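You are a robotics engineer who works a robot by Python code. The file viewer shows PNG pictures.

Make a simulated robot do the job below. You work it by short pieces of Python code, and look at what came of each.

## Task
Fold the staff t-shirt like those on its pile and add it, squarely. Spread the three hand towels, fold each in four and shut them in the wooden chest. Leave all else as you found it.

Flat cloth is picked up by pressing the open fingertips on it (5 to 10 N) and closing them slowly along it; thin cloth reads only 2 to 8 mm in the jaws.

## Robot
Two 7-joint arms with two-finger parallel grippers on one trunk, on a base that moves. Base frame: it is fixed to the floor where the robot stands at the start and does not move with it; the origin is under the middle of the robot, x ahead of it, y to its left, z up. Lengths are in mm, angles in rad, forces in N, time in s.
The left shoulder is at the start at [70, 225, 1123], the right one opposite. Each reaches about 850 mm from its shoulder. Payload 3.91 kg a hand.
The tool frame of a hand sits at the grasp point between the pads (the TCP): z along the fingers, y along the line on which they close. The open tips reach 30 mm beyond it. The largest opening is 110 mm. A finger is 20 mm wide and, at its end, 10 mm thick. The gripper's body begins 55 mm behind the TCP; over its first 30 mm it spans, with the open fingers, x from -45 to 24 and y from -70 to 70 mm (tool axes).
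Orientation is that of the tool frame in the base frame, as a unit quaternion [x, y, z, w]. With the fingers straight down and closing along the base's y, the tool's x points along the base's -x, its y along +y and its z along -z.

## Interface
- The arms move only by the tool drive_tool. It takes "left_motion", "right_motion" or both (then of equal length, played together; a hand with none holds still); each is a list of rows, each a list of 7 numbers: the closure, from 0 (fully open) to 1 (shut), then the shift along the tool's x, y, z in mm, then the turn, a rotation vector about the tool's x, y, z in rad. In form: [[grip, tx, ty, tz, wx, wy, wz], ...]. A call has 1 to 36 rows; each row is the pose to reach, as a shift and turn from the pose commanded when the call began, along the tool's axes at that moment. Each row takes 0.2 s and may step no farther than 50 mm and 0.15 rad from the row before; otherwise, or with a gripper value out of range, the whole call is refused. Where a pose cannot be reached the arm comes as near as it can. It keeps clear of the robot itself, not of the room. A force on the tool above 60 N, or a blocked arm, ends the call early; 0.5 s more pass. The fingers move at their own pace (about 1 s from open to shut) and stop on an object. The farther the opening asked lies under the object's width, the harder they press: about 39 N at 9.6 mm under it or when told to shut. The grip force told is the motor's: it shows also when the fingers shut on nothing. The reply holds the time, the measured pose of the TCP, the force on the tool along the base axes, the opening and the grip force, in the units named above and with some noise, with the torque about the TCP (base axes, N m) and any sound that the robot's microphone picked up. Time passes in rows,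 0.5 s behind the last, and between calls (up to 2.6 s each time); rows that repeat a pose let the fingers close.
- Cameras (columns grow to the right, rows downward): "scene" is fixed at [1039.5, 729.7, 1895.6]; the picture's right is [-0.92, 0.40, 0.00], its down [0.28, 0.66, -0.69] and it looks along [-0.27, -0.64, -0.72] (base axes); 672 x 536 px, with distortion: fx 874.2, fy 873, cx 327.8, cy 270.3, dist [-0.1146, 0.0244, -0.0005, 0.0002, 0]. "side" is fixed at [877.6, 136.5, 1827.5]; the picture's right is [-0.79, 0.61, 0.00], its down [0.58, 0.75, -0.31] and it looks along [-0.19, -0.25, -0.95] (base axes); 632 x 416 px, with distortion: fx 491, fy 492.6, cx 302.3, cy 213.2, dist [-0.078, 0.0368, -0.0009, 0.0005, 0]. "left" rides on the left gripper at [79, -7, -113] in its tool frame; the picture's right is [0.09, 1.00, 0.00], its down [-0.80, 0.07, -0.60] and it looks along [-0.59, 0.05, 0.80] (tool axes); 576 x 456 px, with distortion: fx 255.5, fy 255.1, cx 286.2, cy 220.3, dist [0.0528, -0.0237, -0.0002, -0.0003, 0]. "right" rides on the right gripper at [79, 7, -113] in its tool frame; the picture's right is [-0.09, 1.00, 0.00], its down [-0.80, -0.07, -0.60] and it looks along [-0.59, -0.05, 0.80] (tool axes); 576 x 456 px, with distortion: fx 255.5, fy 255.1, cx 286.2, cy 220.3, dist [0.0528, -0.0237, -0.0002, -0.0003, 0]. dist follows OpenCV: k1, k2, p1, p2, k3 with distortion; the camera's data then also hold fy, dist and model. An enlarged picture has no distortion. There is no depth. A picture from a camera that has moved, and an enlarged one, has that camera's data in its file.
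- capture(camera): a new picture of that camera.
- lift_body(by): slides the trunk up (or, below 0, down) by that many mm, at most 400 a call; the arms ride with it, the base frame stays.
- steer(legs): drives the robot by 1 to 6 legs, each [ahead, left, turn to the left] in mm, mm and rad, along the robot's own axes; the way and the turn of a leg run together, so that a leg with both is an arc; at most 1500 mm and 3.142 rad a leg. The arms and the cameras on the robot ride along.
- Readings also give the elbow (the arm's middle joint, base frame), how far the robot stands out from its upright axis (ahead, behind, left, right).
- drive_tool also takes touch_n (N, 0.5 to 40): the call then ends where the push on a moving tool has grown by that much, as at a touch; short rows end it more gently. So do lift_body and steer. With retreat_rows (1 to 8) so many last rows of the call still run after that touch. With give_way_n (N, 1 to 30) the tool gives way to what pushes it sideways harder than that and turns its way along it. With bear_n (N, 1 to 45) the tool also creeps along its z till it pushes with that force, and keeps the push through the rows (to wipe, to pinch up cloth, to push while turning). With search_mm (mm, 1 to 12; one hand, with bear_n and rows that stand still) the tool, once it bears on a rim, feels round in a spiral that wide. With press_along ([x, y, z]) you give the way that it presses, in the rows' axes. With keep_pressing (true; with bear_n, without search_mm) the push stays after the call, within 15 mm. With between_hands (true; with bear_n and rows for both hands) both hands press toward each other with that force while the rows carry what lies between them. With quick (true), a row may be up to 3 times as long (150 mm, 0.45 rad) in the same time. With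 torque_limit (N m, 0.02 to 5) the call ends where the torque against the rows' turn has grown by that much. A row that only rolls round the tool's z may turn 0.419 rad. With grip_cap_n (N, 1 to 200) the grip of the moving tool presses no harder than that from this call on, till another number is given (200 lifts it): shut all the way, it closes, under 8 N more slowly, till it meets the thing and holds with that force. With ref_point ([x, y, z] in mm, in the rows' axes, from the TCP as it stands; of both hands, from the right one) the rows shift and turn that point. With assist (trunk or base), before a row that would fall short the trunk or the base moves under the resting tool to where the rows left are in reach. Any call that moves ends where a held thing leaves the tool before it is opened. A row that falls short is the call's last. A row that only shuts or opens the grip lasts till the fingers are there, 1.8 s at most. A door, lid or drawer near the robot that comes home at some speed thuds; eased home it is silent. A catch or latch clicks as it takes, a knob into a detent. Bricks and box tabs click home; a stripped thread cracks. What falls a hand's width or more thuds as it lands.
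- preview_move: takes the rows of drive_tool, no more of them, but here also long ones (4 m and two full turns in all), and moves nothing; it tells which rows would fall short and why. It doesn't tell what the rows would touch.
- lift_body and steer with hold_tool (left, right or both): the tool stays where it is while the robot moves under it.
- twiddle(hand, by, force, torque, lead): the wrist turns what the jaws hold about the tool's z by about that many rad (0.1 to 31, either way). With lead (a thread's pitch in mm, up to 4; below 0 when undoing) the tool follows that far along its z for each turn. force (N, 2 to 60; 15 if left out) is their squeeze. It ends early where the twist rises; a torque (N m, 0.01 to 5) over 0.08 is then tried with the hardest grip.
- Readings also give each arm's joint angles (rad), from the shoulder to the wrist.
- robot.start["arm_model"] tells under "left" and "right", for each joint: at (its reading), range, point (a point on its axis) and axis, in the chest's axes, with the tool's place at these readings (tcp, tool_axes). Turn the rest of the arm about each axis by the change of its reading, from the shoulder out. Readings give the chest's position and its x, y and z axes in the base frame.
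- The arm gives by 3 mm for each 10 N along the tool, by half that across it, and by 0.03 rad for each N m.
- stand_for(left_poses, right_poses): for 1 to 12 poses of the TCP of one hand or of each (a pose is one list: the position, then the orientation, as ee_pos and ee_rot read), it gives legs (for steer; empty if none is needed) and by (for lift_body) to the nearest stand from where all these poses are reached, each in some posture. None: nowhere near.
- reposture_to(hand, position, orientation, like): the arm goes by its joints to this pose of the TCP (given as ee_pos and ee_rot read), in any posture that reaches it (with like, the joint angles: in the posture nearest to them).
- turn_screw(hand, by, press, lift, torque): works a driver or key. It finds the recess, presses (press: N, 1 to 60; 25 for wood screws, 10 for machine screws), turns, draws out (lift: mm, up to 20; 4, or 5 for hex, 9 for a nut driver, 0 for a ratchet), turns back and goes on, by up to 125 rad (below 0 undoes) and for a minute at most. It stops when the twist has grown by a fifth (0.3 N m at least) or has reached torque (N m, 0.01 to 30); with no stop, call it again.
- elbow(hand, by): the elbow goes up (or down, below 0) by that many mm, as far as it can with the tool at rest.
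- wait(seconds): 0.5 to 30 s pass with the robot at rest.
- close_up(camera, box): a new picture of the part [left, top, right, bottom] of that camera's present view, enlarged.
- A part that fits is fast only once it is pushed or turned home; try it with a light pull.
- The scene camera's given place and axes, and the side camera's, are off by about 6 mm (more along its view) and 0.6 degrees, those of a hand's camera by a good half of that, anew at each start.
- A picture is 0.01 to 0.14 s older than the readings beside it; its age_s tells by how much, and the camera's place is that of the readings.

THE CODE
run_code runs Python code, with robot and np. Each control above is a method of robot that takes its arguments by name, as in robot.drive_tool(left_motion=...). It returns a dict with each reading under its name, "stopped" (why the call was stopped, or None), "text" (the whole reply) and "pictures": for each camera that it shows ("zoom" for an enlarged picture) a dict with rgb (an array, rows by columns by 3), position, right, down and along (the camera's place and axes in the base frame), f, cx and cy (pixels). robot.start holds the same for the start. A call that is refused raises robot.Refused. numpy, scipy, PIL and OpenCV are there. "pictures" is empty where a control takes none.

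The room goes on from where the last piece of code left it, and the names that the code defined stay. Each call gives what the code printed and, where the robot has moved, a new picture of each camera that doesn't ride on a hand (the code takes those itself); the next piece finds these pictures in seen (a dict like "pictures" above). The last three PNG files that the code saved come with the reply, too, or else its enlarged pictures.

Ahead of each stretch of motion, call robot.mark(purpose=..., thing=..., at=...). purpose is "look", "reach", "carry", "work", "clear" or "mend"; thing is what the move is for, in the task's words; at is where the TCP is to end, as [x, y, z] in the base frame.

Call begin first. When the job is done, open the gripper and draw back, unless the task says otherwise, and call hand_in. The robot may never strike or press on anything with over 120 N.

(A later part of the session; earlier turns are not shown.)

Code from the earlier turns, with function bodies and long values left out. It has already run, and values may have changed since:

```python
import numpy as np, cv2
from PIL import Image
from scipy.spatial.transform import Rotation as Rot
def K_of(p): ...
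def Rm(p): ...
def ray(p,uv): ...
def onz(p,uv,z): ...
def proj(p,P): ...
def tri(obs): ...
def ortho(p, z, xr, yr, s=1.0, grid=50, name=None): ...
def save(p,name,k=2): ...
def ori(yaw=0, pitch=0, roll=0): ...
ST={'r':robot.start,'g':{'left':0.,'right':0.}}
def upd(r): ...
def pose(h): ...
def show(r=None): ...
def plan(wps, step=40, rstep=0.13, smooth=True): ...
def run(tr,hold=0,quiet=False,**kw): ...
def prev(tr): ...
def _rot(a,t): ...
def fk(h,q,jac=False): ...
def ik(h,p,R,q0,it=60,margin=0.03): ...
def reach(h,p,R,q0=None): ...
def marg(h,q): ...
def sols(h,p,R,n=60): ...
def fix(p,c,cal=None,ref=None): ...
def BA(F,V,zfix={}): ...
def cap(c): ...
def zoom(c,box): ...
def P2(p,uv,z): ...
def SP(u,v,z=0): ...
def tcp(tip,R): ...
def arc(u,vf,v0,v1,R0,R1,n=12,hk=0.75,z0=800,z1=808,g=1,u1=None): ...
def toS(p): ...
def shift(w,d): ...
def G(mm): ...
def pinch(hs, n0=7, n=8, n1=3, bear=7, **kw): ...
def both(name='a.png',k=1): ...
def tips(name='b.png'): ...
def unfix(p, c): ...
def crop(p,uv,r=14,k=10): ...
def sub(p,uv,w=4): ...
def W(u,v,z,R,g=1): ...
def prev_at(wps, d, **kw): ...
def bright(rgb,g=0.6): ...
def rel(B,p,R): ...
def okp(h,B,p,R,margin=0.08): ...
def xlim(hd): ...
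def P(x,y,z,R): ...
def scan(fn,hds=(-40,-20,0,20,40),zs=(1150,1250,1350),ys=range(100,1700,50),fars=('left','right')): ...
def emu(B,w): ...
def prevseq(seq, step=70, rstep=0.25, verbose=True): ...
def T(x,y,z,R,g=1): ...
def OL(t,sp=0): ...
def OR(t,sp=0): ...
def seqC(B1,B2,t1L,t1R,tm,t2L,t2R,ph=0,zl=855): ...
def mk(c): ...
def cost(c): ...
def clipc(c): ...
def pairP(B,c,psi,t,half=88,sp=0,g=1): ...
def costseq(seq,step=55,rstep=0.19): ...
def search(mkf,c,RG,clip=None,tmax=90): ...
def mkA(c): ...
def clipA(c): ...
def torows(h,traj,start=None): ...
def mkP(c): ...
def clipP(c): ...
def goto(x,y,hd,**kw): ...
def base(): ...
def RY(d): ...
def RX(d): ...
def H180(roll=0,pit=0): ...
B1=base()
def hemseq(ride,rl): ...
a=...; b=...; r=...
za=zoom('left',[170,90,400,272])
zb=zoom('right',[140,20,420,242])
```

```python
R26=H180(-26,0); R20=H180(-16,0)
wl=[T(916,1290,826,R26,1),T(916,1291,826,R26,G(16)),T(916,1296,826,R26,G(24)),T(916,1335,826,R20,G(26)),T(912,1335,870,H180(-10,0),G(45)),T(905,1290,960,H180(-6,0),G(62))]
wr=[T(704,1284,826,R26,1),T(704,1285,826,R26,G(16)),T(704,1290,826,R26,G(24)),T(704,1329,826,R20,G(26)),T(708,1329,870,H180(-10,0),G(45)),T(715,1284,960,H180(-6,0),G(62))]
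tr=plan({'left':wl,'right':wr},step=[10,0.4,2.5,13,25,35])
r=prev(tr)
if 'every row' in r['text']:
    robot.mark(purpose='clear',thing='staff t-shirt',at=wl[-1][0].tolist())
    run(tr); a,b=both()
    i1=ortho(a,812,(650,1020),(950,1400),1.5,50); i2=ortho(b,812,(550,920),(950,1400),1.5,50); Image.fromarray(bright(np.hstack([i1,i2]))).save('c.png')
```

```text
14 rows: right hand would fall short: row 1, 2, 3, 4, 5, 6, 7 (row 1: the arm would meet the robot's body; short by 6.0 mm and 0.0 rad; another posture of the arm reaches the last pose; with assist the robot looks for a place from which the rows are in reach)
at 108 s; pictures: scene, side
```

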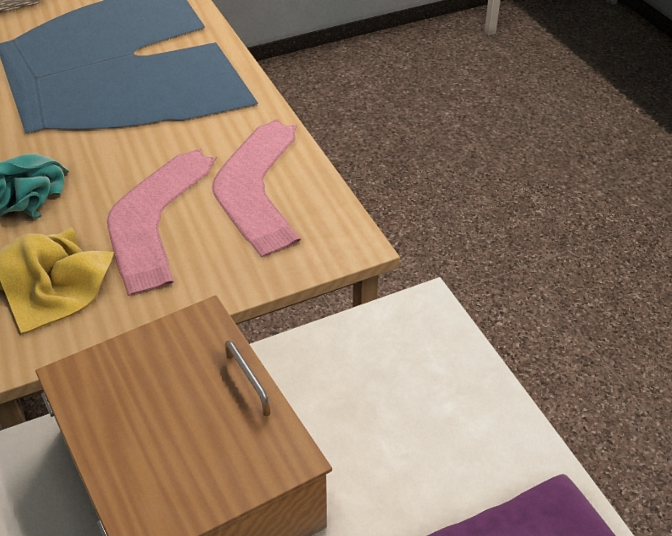

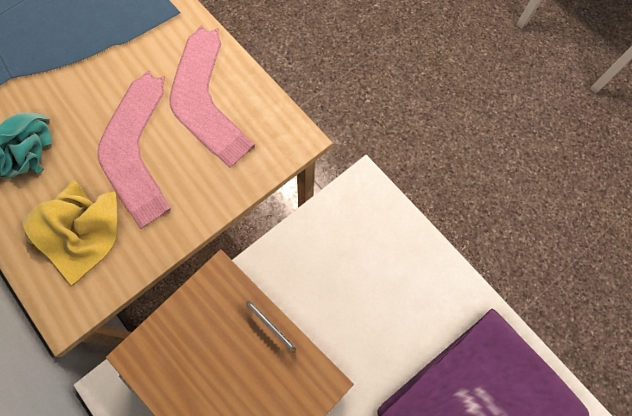

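```python
Ra_,Rb_=H180(-19,0),H180(-5,0)
wr=[T(704,1284,825,Ra_,1),T(704,1285,825,Ra_,G(16)),T(704,1290,824,H180(-17,0),G(24)),T(704,1329,822,Rb_,G(26)),T(708,1329,870,H180(-3,0),G(45)),T(715,1284,960,H180(-6,0),G(62))]
tr=plan({'left':wl,'right':wr},step=[10,0.4,2.5,13,25,35])
r=prev(tr)
if 'every row' in r['text']:
    robot.mark(purpose='clear',thing='staff t-shirt',at=wl[-1][0].tolist())
    run(tr); a,b=both()
    i1=ortho(a,812,(650,1020),(950,1400),1.5,50); i2=ortho(b,812,(550,920),(950,1400),1.5,50); Image.fromarray(bright(np.hstack([i1,i2]))).save('c.png')
```

```text
14 rows: every row is in reach
t 111.8 stopped None base [413.6, 1229.5, 0.12] chestz 1318.2
  left [905.2, 1293.1, 990.0] z [ 0.   -0.1  -0.99] y [ 0.03 -0.99  0.1 ] F [-1.0, 0.4, 0.7] open 61.9 gf 0.2 q [ 1.56  0.24 -1.77  1.42 -1.28  0.06 -0.48] el [739.0, 1550.0, 1311.0]
  right [715.7, 1287.2, 989.8] z [-0.   -0.11 -0.99] y [ 0.03 -0.99  0.11] F [1.2, -2.6, -0.3] open 62.2 gf 0.0 q [ 1.8  -0.   -1.98  1.96 -1.2   0.12  0.44] el [796.0, 1071.0, 1380.0]
  > left joints allow a turn about the tool's z of: [2.967, -3.491]
  > right joints allow a turn about the tool's z of: [2.618, -3.665]
at 112 s; pictures: scene, side, a.png, c.png
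```

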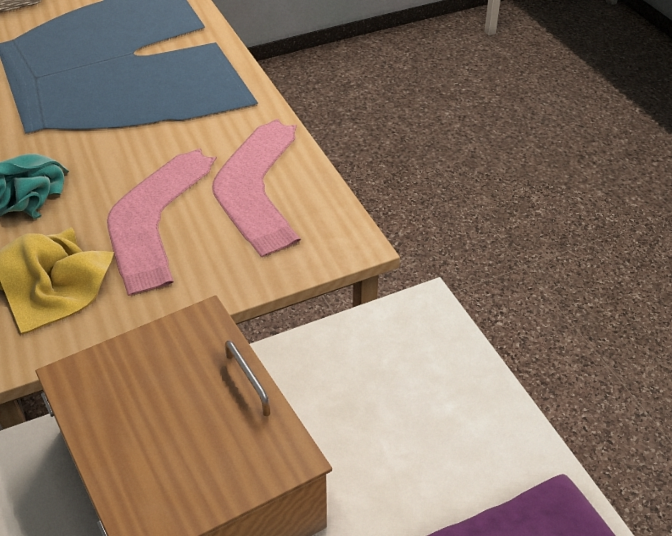

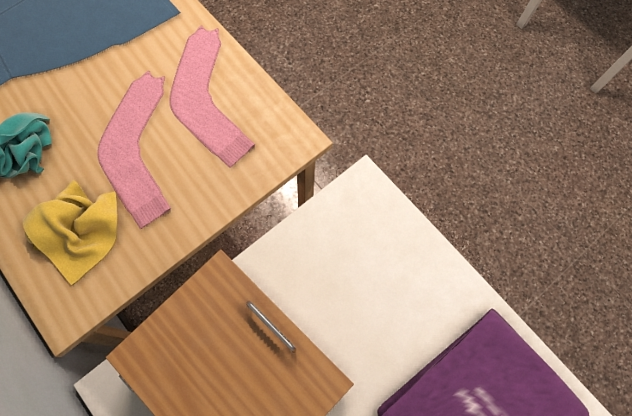

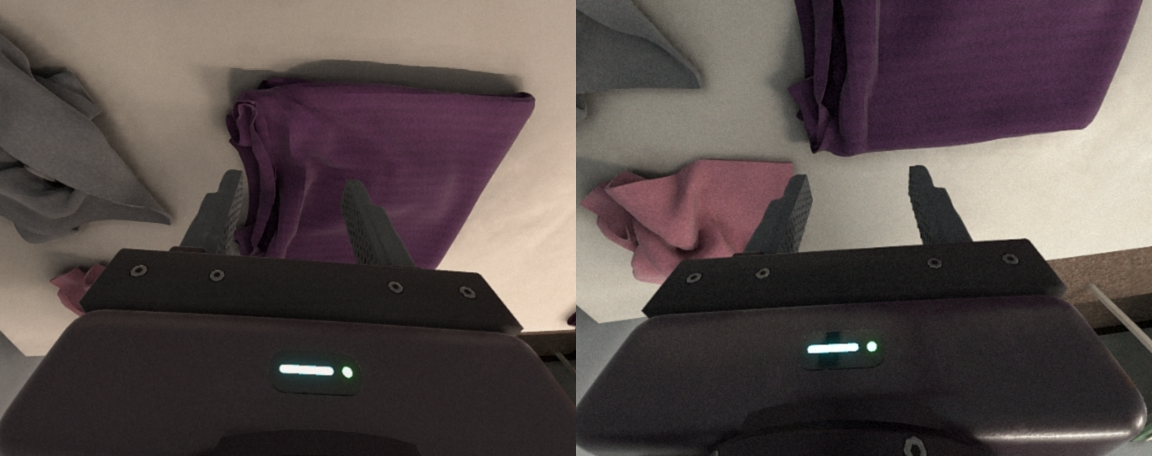

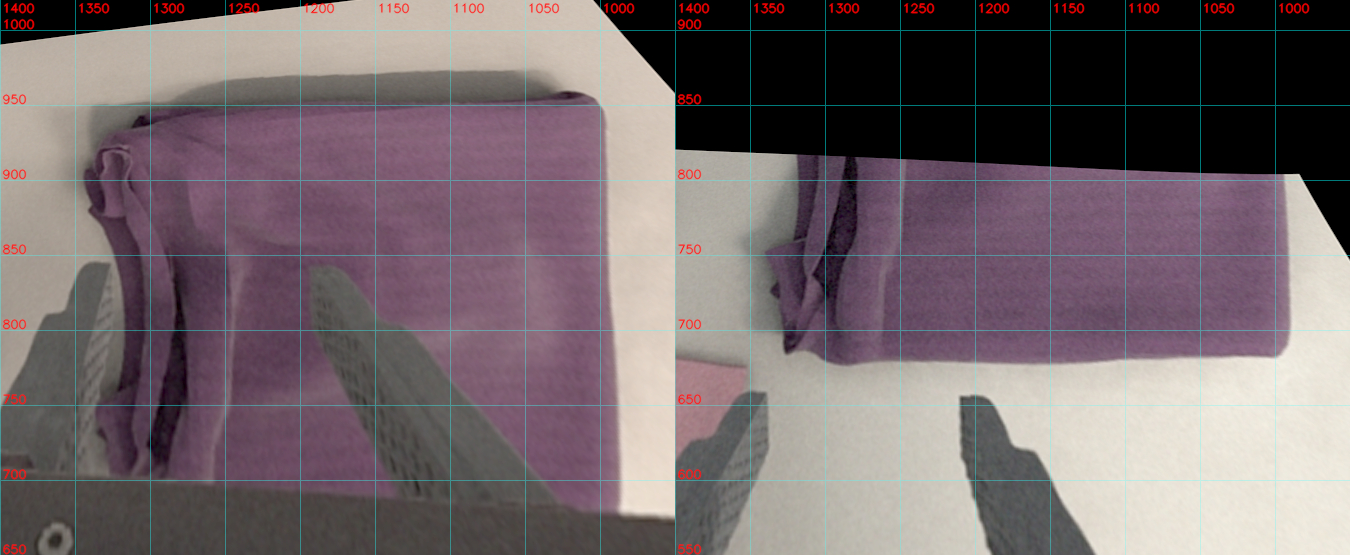

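```python
za=zoom('left',[170,70,400,260]); zb=zoom('right',[150,0,360,170])
Image.fromarray(bright(za['rgb'],0.5)).resize((1152,908),Image.LANCZOS).save('a.png');Image.fromarray(bright(zb['rgb'],0.5)).resize((1152,908),Image.LANCZOS).save('b.png')
i1=ortho(za,815,(670,970),(1200,1380),3,25); i2=ortho(zb,815,(670,970),(1200,1380),3,25); Image.fromarray(bright(np.hstack([i1,i2]),0.5)).save('c.png')
```

```text
at 112 s; pictures: a.png, b.png, c.png
```

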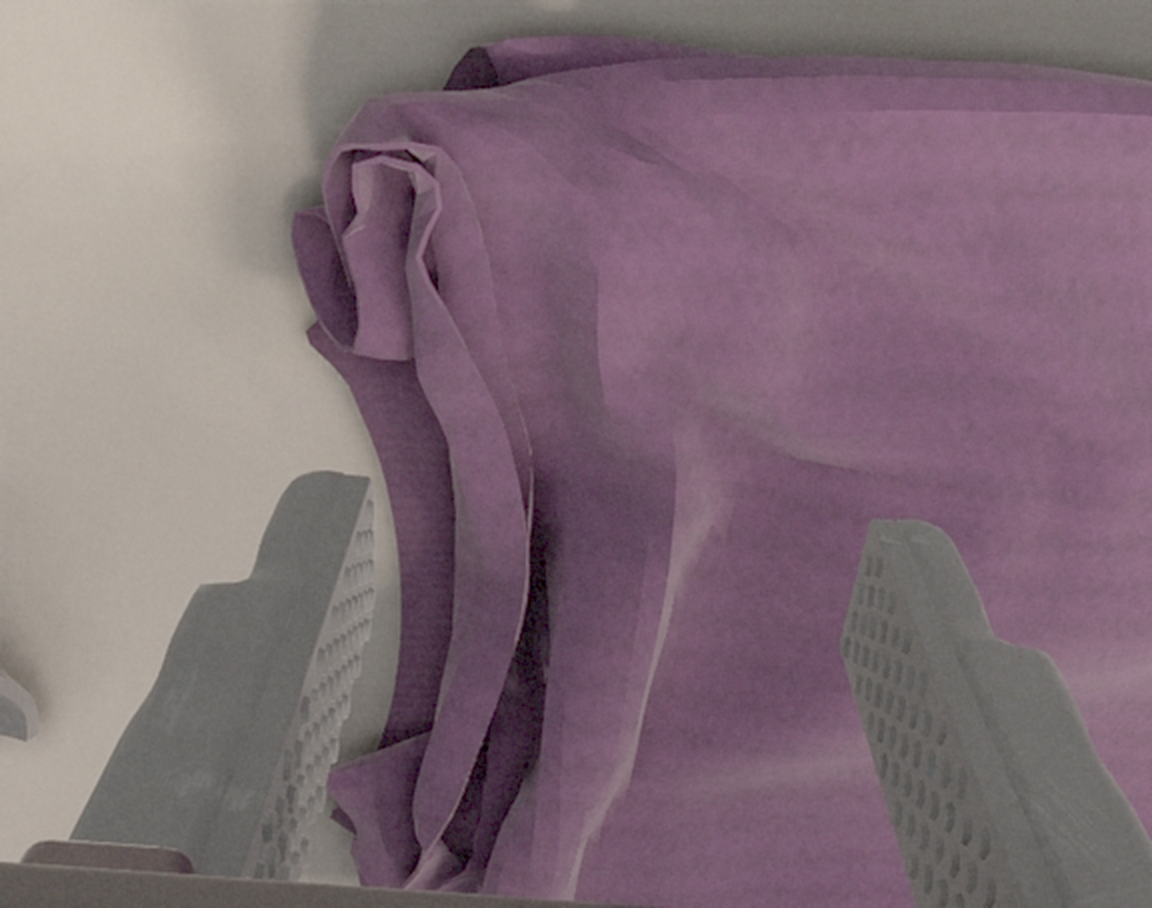

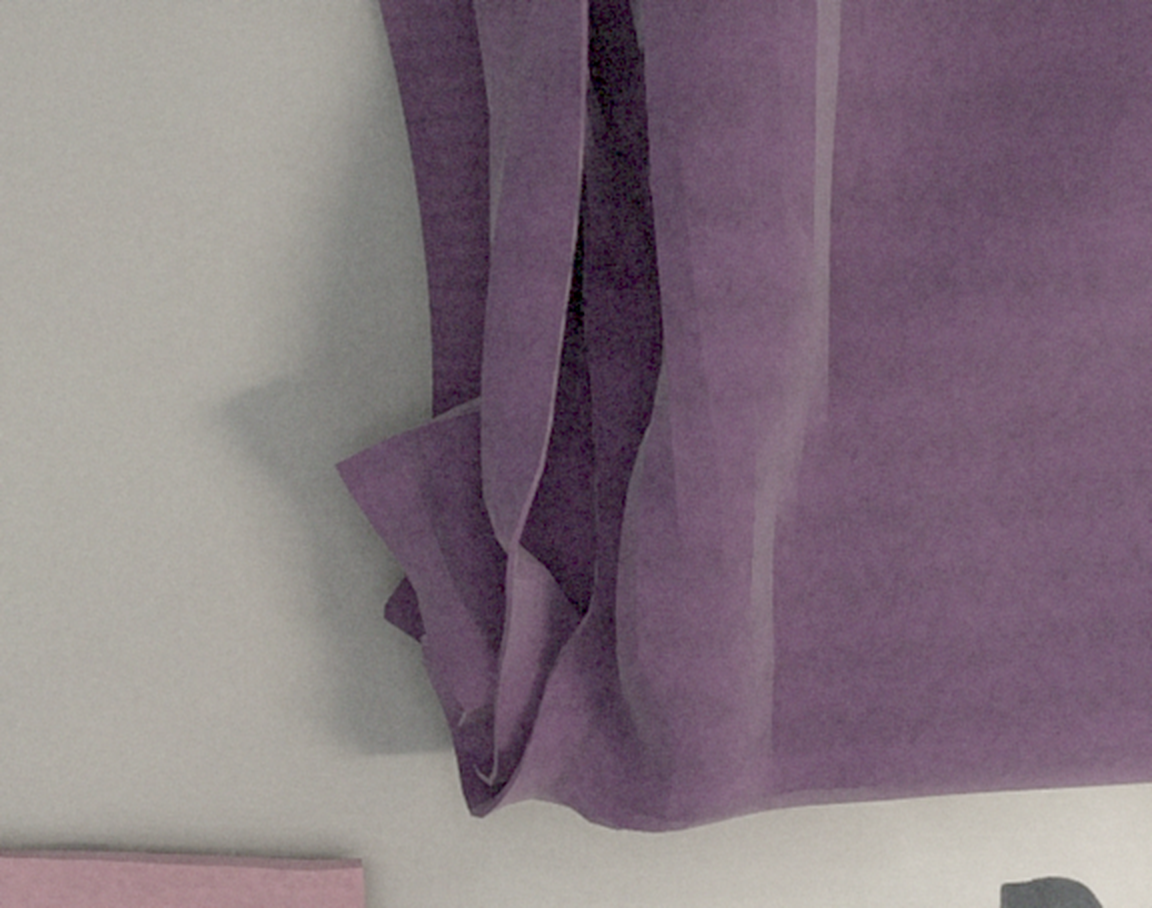

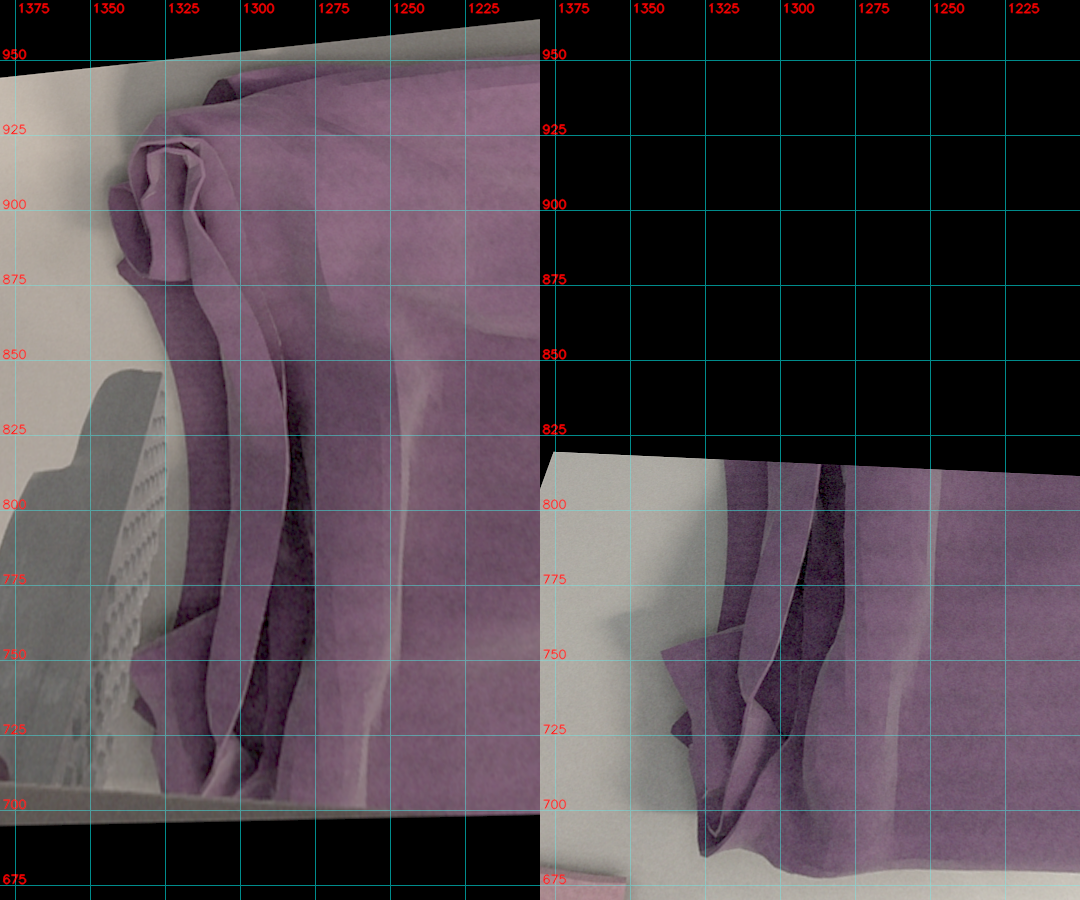

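```python
def inner_pose(pt,R,gap,sgn):
    # pt: lower edge of the inner finger's face; sgn: side (tool y) on which the inner finger sits
    return np.array(pt,float)-R.apply([0,sgn*gap/2,30])
def inner_pt(h,sgn):
    p,R=pose(h); return p+R.apply([0,sgn*ST['r'][h+'_opening']/2,30])
R6=H180(-5,0)
wl=[(inner_pose([914,1277,870],R6,72,1),R6,G(72)),(inner_pose([914,1277,824],R6,72,1),R6,G(72))]
wr=[(inner_pose([706,1273,870],R6,72,1),R6,G(72)),(inner_pose([706,1273,824],R6,72,1),R6,G(72))]
R20=H180(-21,0)
prev(plan({'left':wl+[(inner_pose([914,1277,811],R20,14,1),R20)],'right':wr+[(inner_pose([706,1273,811],R20,14,1),R20)]},step=[35,18,15]))
robot.mark(purpose='reach',thing='staff t-shirt',at=wl[-1][0].tolist())
run(plan({'left':wl,'right':wr},step=[35,18]),quiet=True)
rows=[[G(72),0,0,0,0,0,0]]*7
show(upd(robot.drive_tool(left_motion=rows,right_motion=rows,bear_n=7)))
print(inner_pt('left',1),inner_pt('right',1),inner_pt('left',-1),inner_pt('right',-1))
both();
```

```text
8 rows: every row is in reach
t 115.5 stopped None base [413.6, 1229.5, 0.12] chestz 1316.6
  left [912.4, 1314.2, 843.8] z [-0.01 -0.09 -1.  ] y [ 0.03 -1.    0.09] F [0.7, -0.1, 1.2] open 72.1 gf 0.1 q [ 1.36  0.14 -1.99  1.13 -1.01  0.05 -0.63] el [738.0, 1522.0, 1245.0]
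  right [705.3, 1310.8, 835.7] z [ 0.   -0.09 -1.  ] y [ 0.02 -1.    0.09] F [1.4, -2.5, 4.8] open 72.1 gf 0.2 q [ 1.4  -0.14 -2.17  1.59 -1.09 -0.16  0.27] el [786.0, 1109.0, 1256.0]
  > left joints allow a turn about the tool's z of: [2.793, -5.061]
  > right joints allow a turn about the tool's z of: [2.967, -1.745]
[ 913.29389783 1275.61200265  817.15849278] [ 706.19658238 1272.20951678  809.06218393] [ 911.10768855 1347.38763925  810.68636184] [ 704.4682066  1343.99680014  802.58077477]
at 116 s; pictures: scene, side, a.png
```

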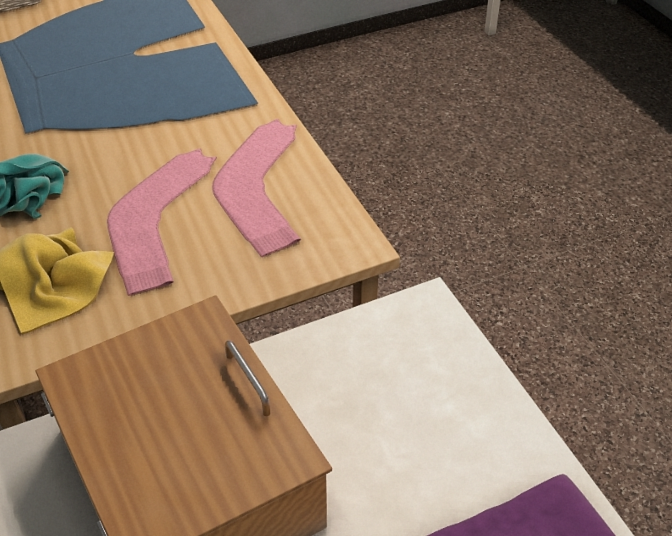

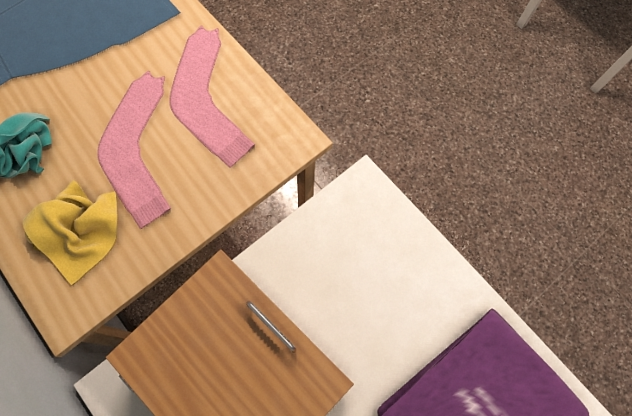

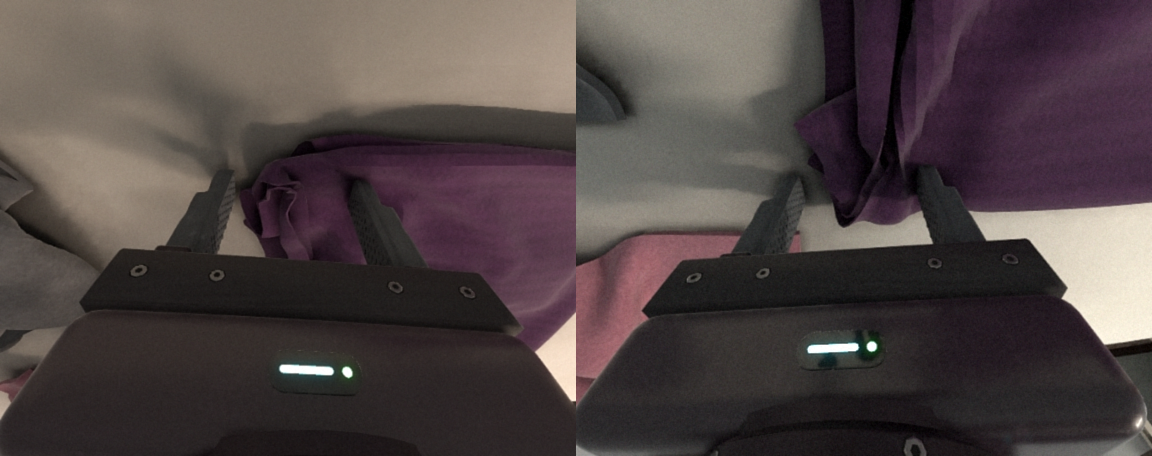

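```python
rows=[[G(72),0,0,0,0,0,0]]*6
show(upd(robot.drive_tool(left_motion=rows,right_motion=rows,bear_n=8)))
print(inner_pt('left',1),inner_pt('right',1),inner_pt('left',-1),inner_pt('right',-1))
```

```text
t 118.1 stopped None base [413.6, 1229.5, 0.12] chestz 1316.6
  left [912.3, 1313.6, 836.1] z [-0.01 -0.09 -1.  ] y [ 0.03 -1.    0.09] F [0.0, -0.4, 6.0] open 72.1 gf 0.0 q [ 1.34  0.13 -2.    1.1  -1.    0.05 -0.64] el [737.0, 1518.0, 1240.0]
  right [705.1, 1310.7, 834.7] z [ 0.  -0.1 -1. ] y [ 0.02 -1.    0.1 ] F [2.4, -1.6, 7.7] open 72.1 gf 0.1 q [ 1.4  -0.15 -2.17  1.58 -1.09 -0.16  0.27] el [785.0, 1111.0, 1255.0]
  > left joints allow a turn about the tool's z of: [2.793, -5.061]
  > right joints allow a turn about the tool's z of: [2.967, -1.745]
[ 913.19610915 1274.90590389  809.61290098] [ 706.05494428 1271.95131521  808.2948867 ] [ 911.00914887 1346.65507931  802.85397866] [ 704.33397071 1343.69847239  801.38158889]
at 118 s; pictures: scene, side
```

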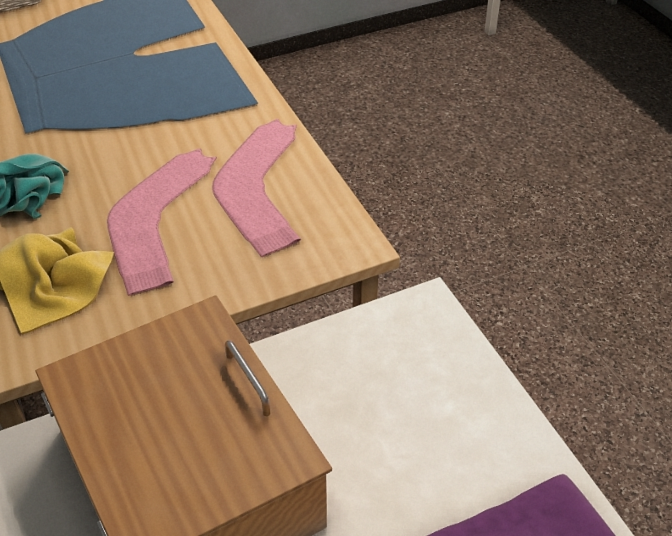

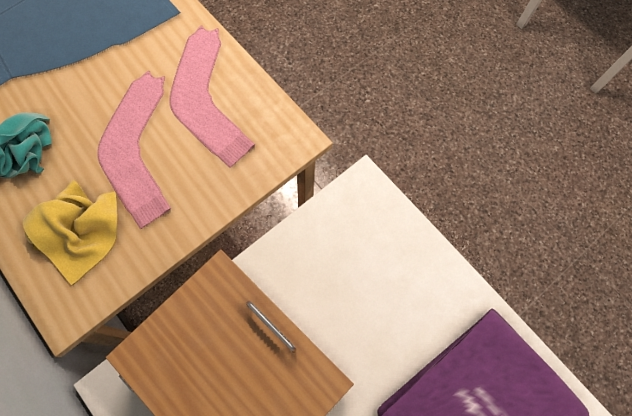

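```python
def edge_close(spec,gap0,gend=12,n=12,cap_deg=20,bear=8,zt=800.6,n0=1,n1=5):
    # spec: {hand: sgn of inner finger}
    a={}
    for h,sgn in spec.items():
        p0,R0=pose(h); pin=p0+R0.apply([0,sgn*gap0/2,30]); yv=R0.apply([0,sgn,0]); th0=np.arcsin(yv[2])
        ax=np.cross(yv,[0,0,1]); ax/=np.linalg.norm(ax)
        tr=[]
        for i in range(n0+n+n1):
            s=np.clip((i+1-n0)/n,0,1); gc=gap0*(1-s); gap=max(gc,gend)
            th=min(max(np.arctan((pin[2]-zt)/(gap+6)),th0),np.radians(cap_deg))
            R=Rot.from_rotvec(ax*(th-th0))*R0
            tr.append((inner_pose(pin,R,gap,sgn),R,G(gc)))
        a[h+'_motion']=torows(h,tr); ST['g'][h]=1.
    r=upd(robot.drive_tool(**a,bear_n=bear)); show(r); return r
robot.mark(purpose='work',thing='staff t-shirt',at=[913,1290,837])
edge_close({'left':1,'right':1},72)
both(); za,zb=tips()
```

```text
t 127.6 stopped None base [413.5, 1229.5, 0.12] chestz 1316.6
  left [912.9, 1289.9, 835.0] z [ 0.   -0.34 -0.94] y [ 0.02 -0.94  0.34] F [-0.3, 1.6, 7.8] open 8.2 gf 11.1 q [ 1.28  0.24 -1.92  1.15 -0.82  0.13 -0.73] el [724.0, 1550.0, 1224.0]
  right [705.7, 1288.1, 835.4] z [ 0.01 -0.34 -0.94] y [ 0.02 -0.94  0.34] F [2.7, -0.5, 8.5] open 8.5 gf 31.6 q [ 1.37 -0.29 -2.21  1.42 -1.3  -0.02  0.29] el [767.0, 1150.0, 1248.0]
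  > left joints allow a turn about the tool's z of: [2.793, -4.538]
  > right joints allow a turn about the tool's z of: [2.793, -0.873]
at 128 s; pictures: scene, side, a.png, b.png
```

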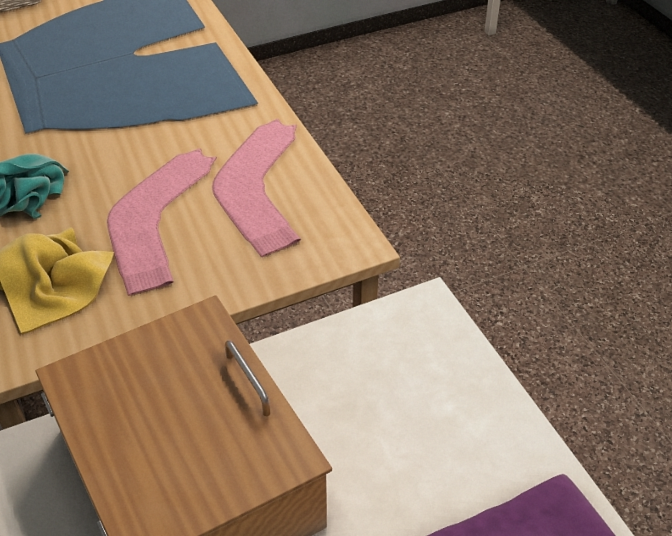

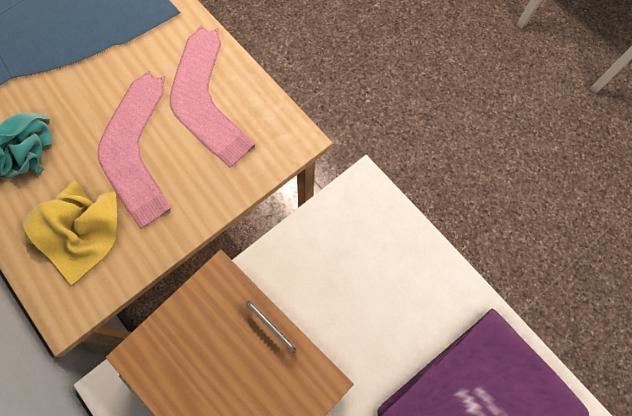

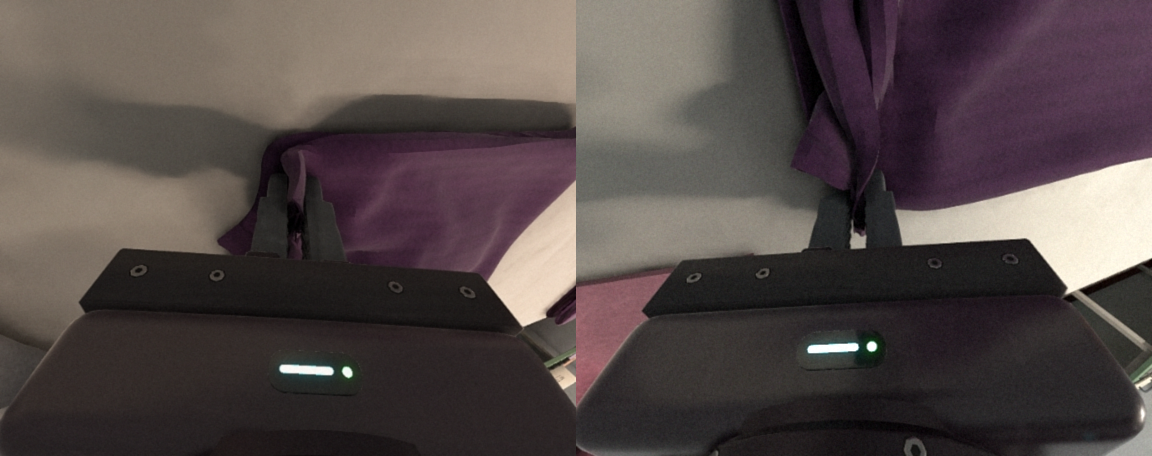

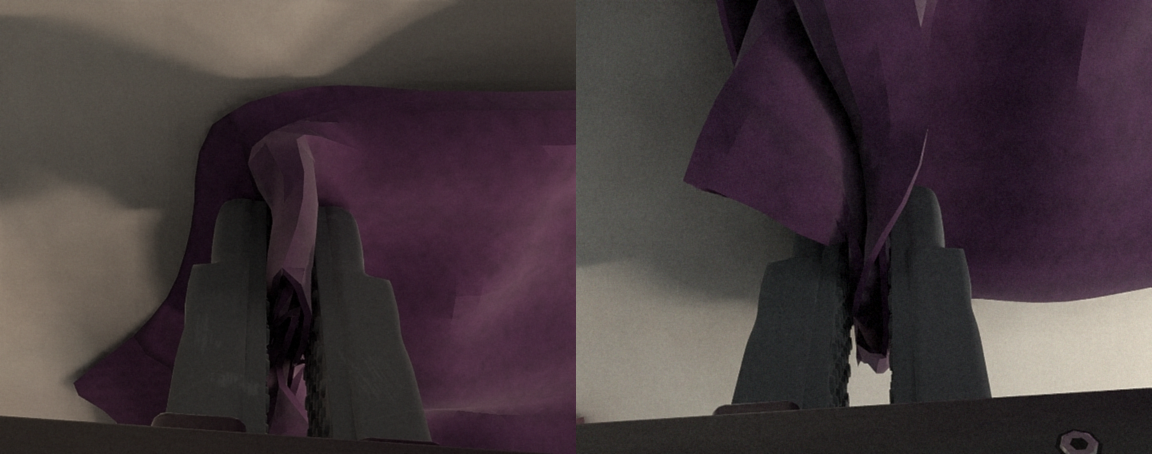

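```python
zb=zoom('right',[120,60,340,260]); Image.fromarray(bright(zb['rgb'],0.5)).resize((1152,908),Image.LANCZOS).save('b.png')
pin=inner_pt('left',1); print(pin)
robot.mark(purpose='mend',thing='staff t-shirt',at=[913,1300,837])
tr=[]
for gap,th,z in((14,18,812),(26,14,813),(38,12,814),(50,11,815),(58,11,816),(58,11,816),(58,12.5,816)):
    R=H180(-th,0); tr.append((inner_pose([913,1275,z],R,gap,1),R,G(gap)))
run({'left':tr},quiet=True)
show(upd(robot.drive_tool(left_motion=[[G(58),0,0,0,0,0,0]]*6,bear_n=7)))
print(inner_pt('left',1),inner_pt('left',-1))
za=zoom('left',[170,90,400,272]); Image.fromarray(bright(za['rgb'],0.5)).resize((1152,908),Image.LANCZOS).save('a.png')
```

```text
[ 913.12206077 1275.77251173  808.21988118]
t 130.8 stopped None base [413.5, 1229.5, 0.12] chestz 1316.6
  left [912.4, 1308.9, 838.6] z [ 0.   -0.2  -0.98] y [ 0.04 -0.98  0.2 ] F [0.4, -1.5, 7.3] open 57.8 gf 0.1 q [ 1.32  0.21 -1.95  1.15 -0.92  0.07 -0.68] el [730.0, 1540.0, 1235.0]
  right [705.6, 1288.0, 835.1] z [ 0.01 -0.34 -0.94] y [ 0.02 -0.94  0.34] F [2.6, -0.2, 9.6] open 8.5 gf 31.9 q [ 1.37 -0.29 -2.21  1.42 -1.3  -0.02  0.29] el [766.0, 1151.0, 1248.0]
  > left joints allow a turn about the tool's z of: [2.793, -4.363]
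[ 913.54534076 1274.48810779  815.15389437] [ 911.4769263  1331.02546261  803.31796719]
at 131 s; pictures: scene, side, b.png, a.png
```

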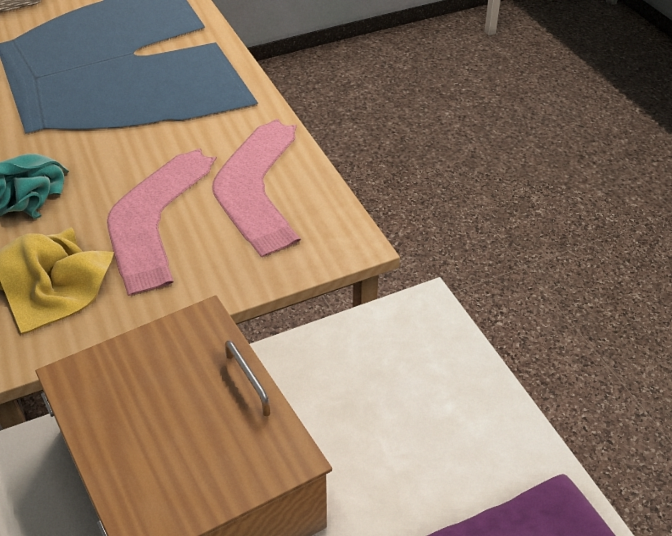

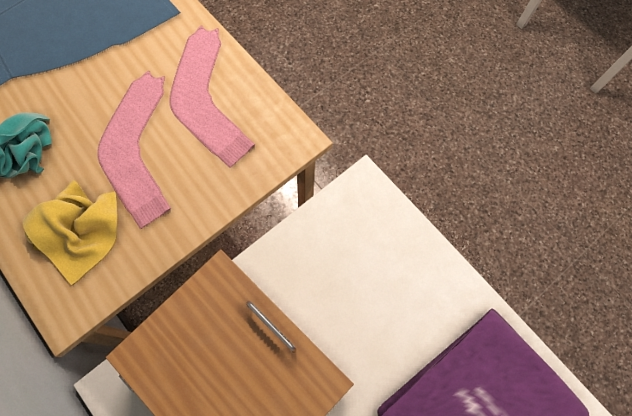

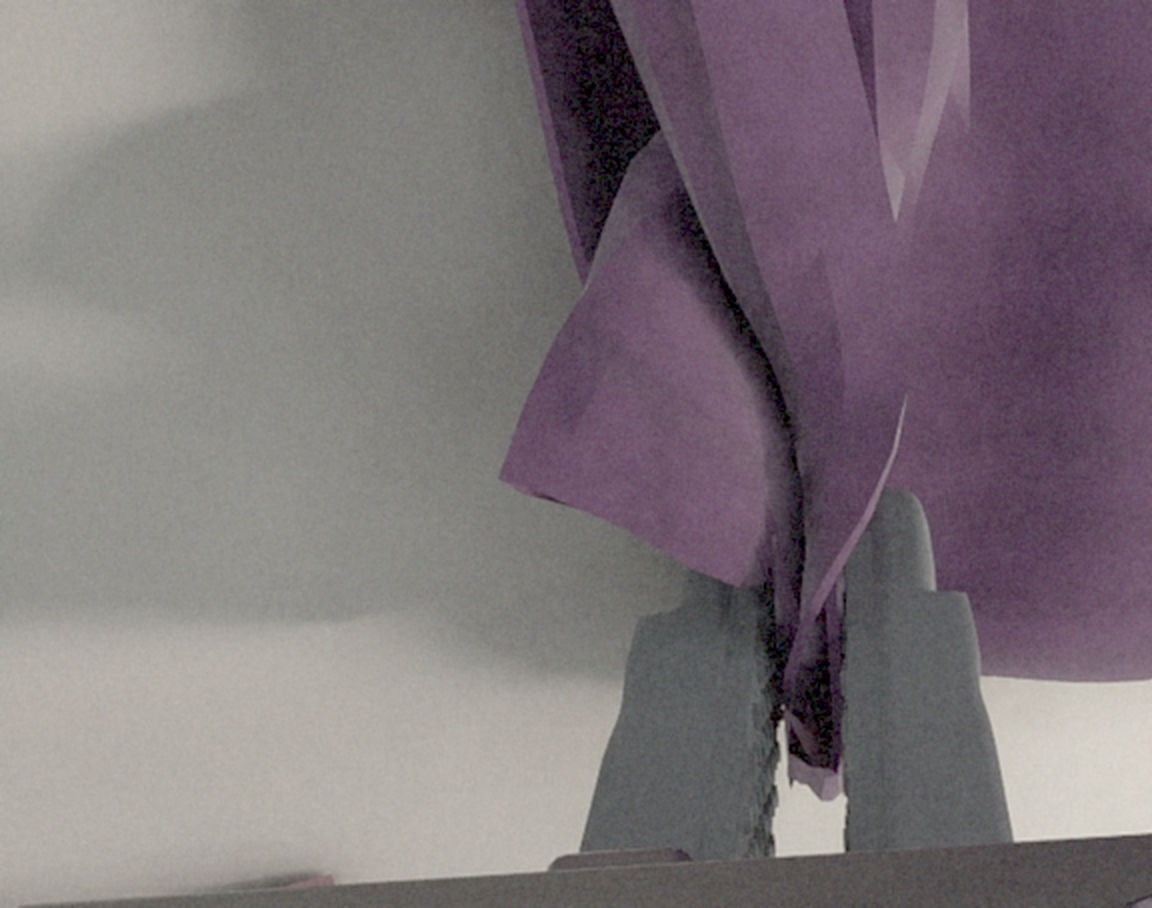

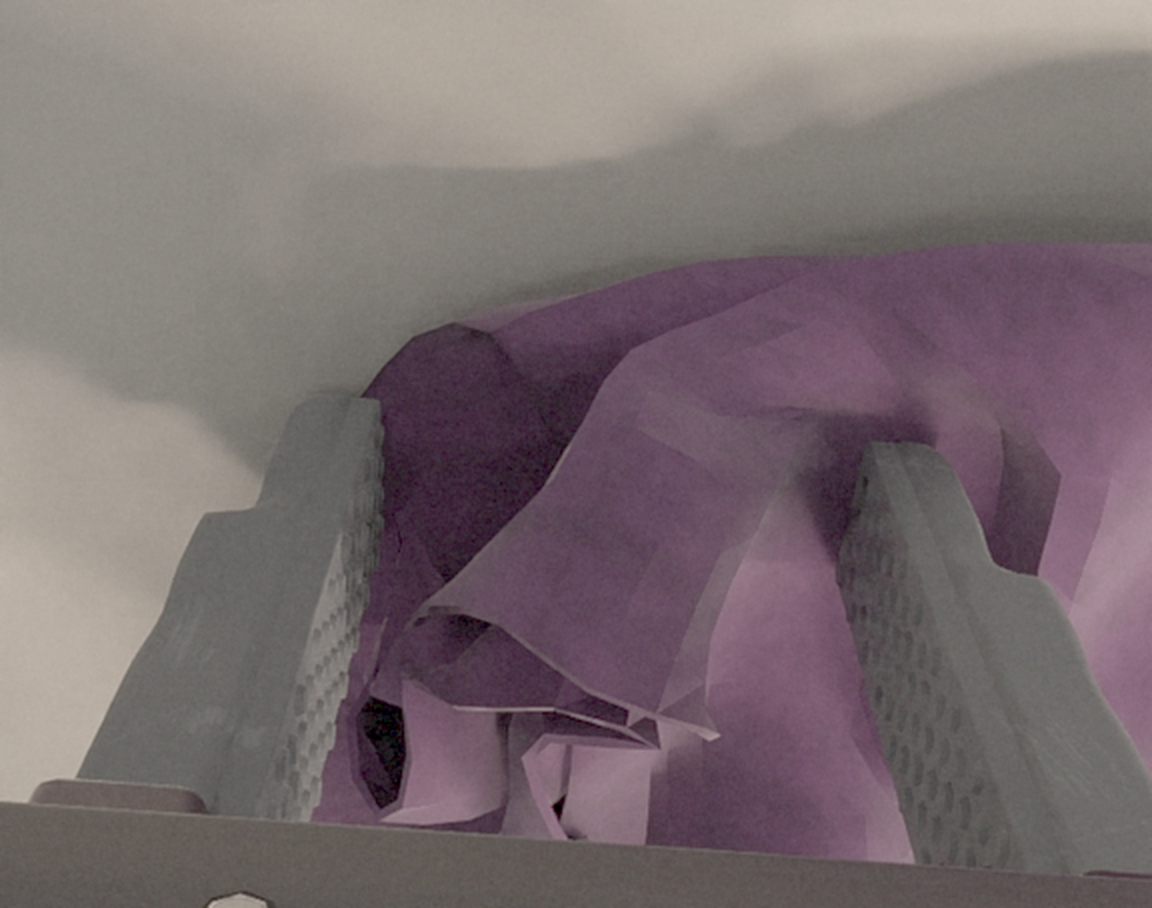

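```python
def edge_close2(spec,gap0,hin,gend=12,n=12,cap_deg=26,bear=8,n1=5,lead=1.0,frac=1.0):
    # outer finger bears; hin: wanted height of the inner finger above it; frac: share of the closing done by the outer finger
    a={}
    for h,sgn in spec.items():
        p0,R0=pose(h); yv=R0.apply([0,sgn,0]); th0=np.arcsin(yv[2]); d=np.r_[yv[:2],0]; d/=np.linalg.norm(d)
        ax=np.cross(yv,[0,0,1]); ax/=np.linalg.norm(ax)
        po=p0+R0.apply([0,-sgn*(gap0/2+5),30]); tr=[]
        for i in range(n+n1):
            gc=gap0*(1-min((i+1)/n,1)); gap=max(gc,gend); gl=max(gap0*(1-min((i+1+lead)/n,1)),gend)
            th=min(np.arctan(hin/(gl+6)),np.radians(cap_deg)); th=th0+np.clip(th-th0,-0.04*(i+1),1)
            R=Rot.from_rotvec(ax*(th-th0))*R0
            tr.append((po+d*(gap0-gap)*frac-R.apply([0,-sgn*(gap/2+5),30]),R,G(gc)))
        a[h+'_motion']=torows(h,tr); ST['g'][h]=1.
    r=upd(robot.drive_tool(**a,bear_n=bear)); show(r); return r
edge_close2({'left':1},58,8.5)
both(); za,zb=tips()
```

```text
t 142.2 stopped None base [413.5, 1229.5, 0.12] chestz 1316.6
  left [913.3, 1295.2, 835.2] z [ 0.01 -0.44 -0.9 ] y [ 0.03 -0.9   0.44] F [-0.8, 1.9, 7.9] open 8.5 gf 13.5 q [ 1.24  0.31 -1.88  1.16 -0.76  0.2  -0.78] el [714.0, 1568.0, 1216.0]
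  right [705.6, 1288.2, 835.1] z [ 0.01 -0.34 -0.94] y [ 0.02 -0.94  0.34] F [2.5, -0.5, 9.5] open 8.8 gf 32.0 q [ 1.37 -0.29 -2.21  1.42 -1.3  -0.02  0.29] el [767.0, 1150.0, 1248.0]
  > left joints allow a turn about the tool's z of: [2.793, -4.712]
at 143 s; pictures: scene, side, a.png, b.png
```

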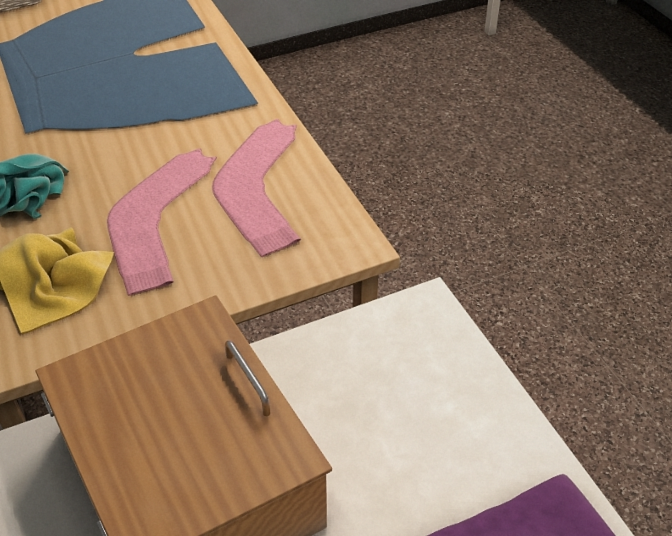

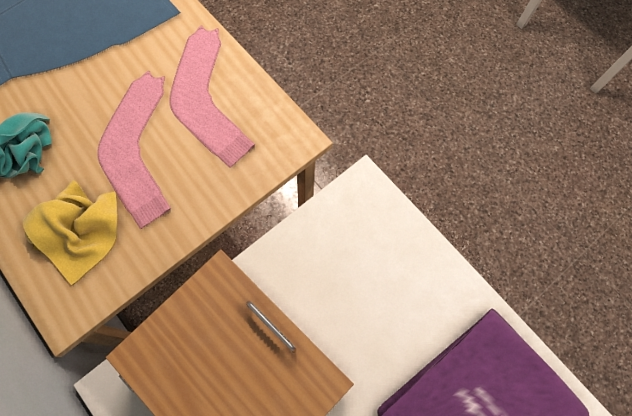

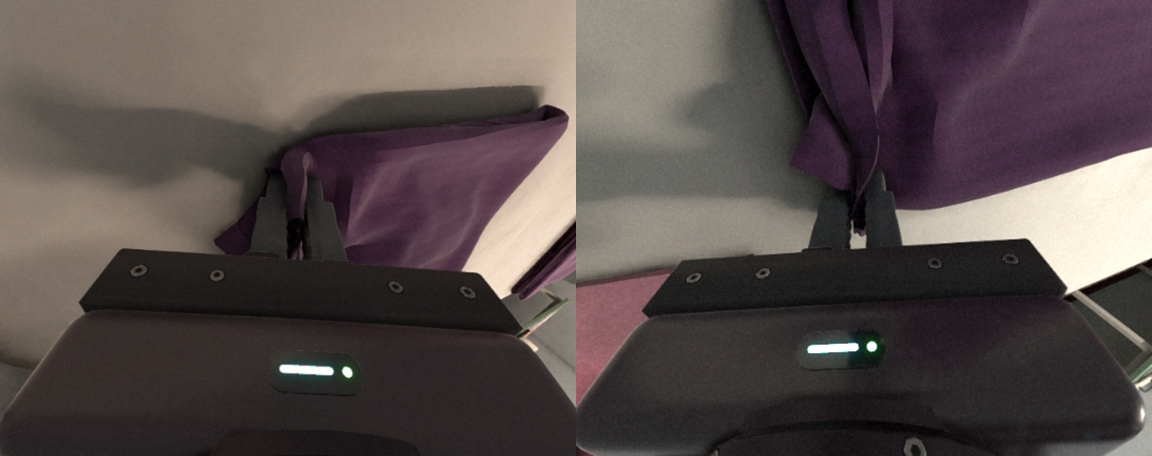

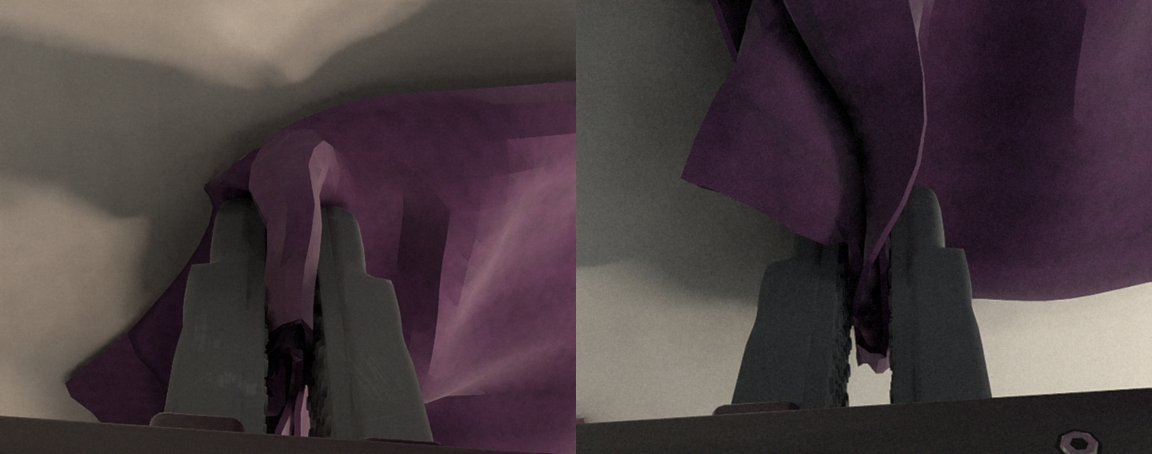

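```python
print(onz(za,[(66,382),(205,186),(185,290),(130,335),(260,140),(380,100)],802).round())
z=zoom('left',[200,120,360,256]); Image.fromarray(bright(z['rgb'],0.45)).resize((1152,908),Image.LANCZOS).save('a.png')
print(inner_pt('left',1),inner_pt('left',-1))
z=zoom('right',[150,0,330,150]); Image.fromarray(bright(z['rgb'],0.45)).resize((1152,908),Image.LANCZOS).save('b.png')
```

```text
[[ 878. 1331.  802.]
 [ 926. 1299.  802.]
 [ 900. 1302.  802.]
 [ 889. 1315.  802.]
 [ 936. 1287.  802.]
 [ 944. 1258.  802.]]
[ 913.61384386 1278.22754552  810.1021955 ] [ 913.32841612 1285.86165337  806.37541024]
at 146 s; pictures: a.png, b.png
```

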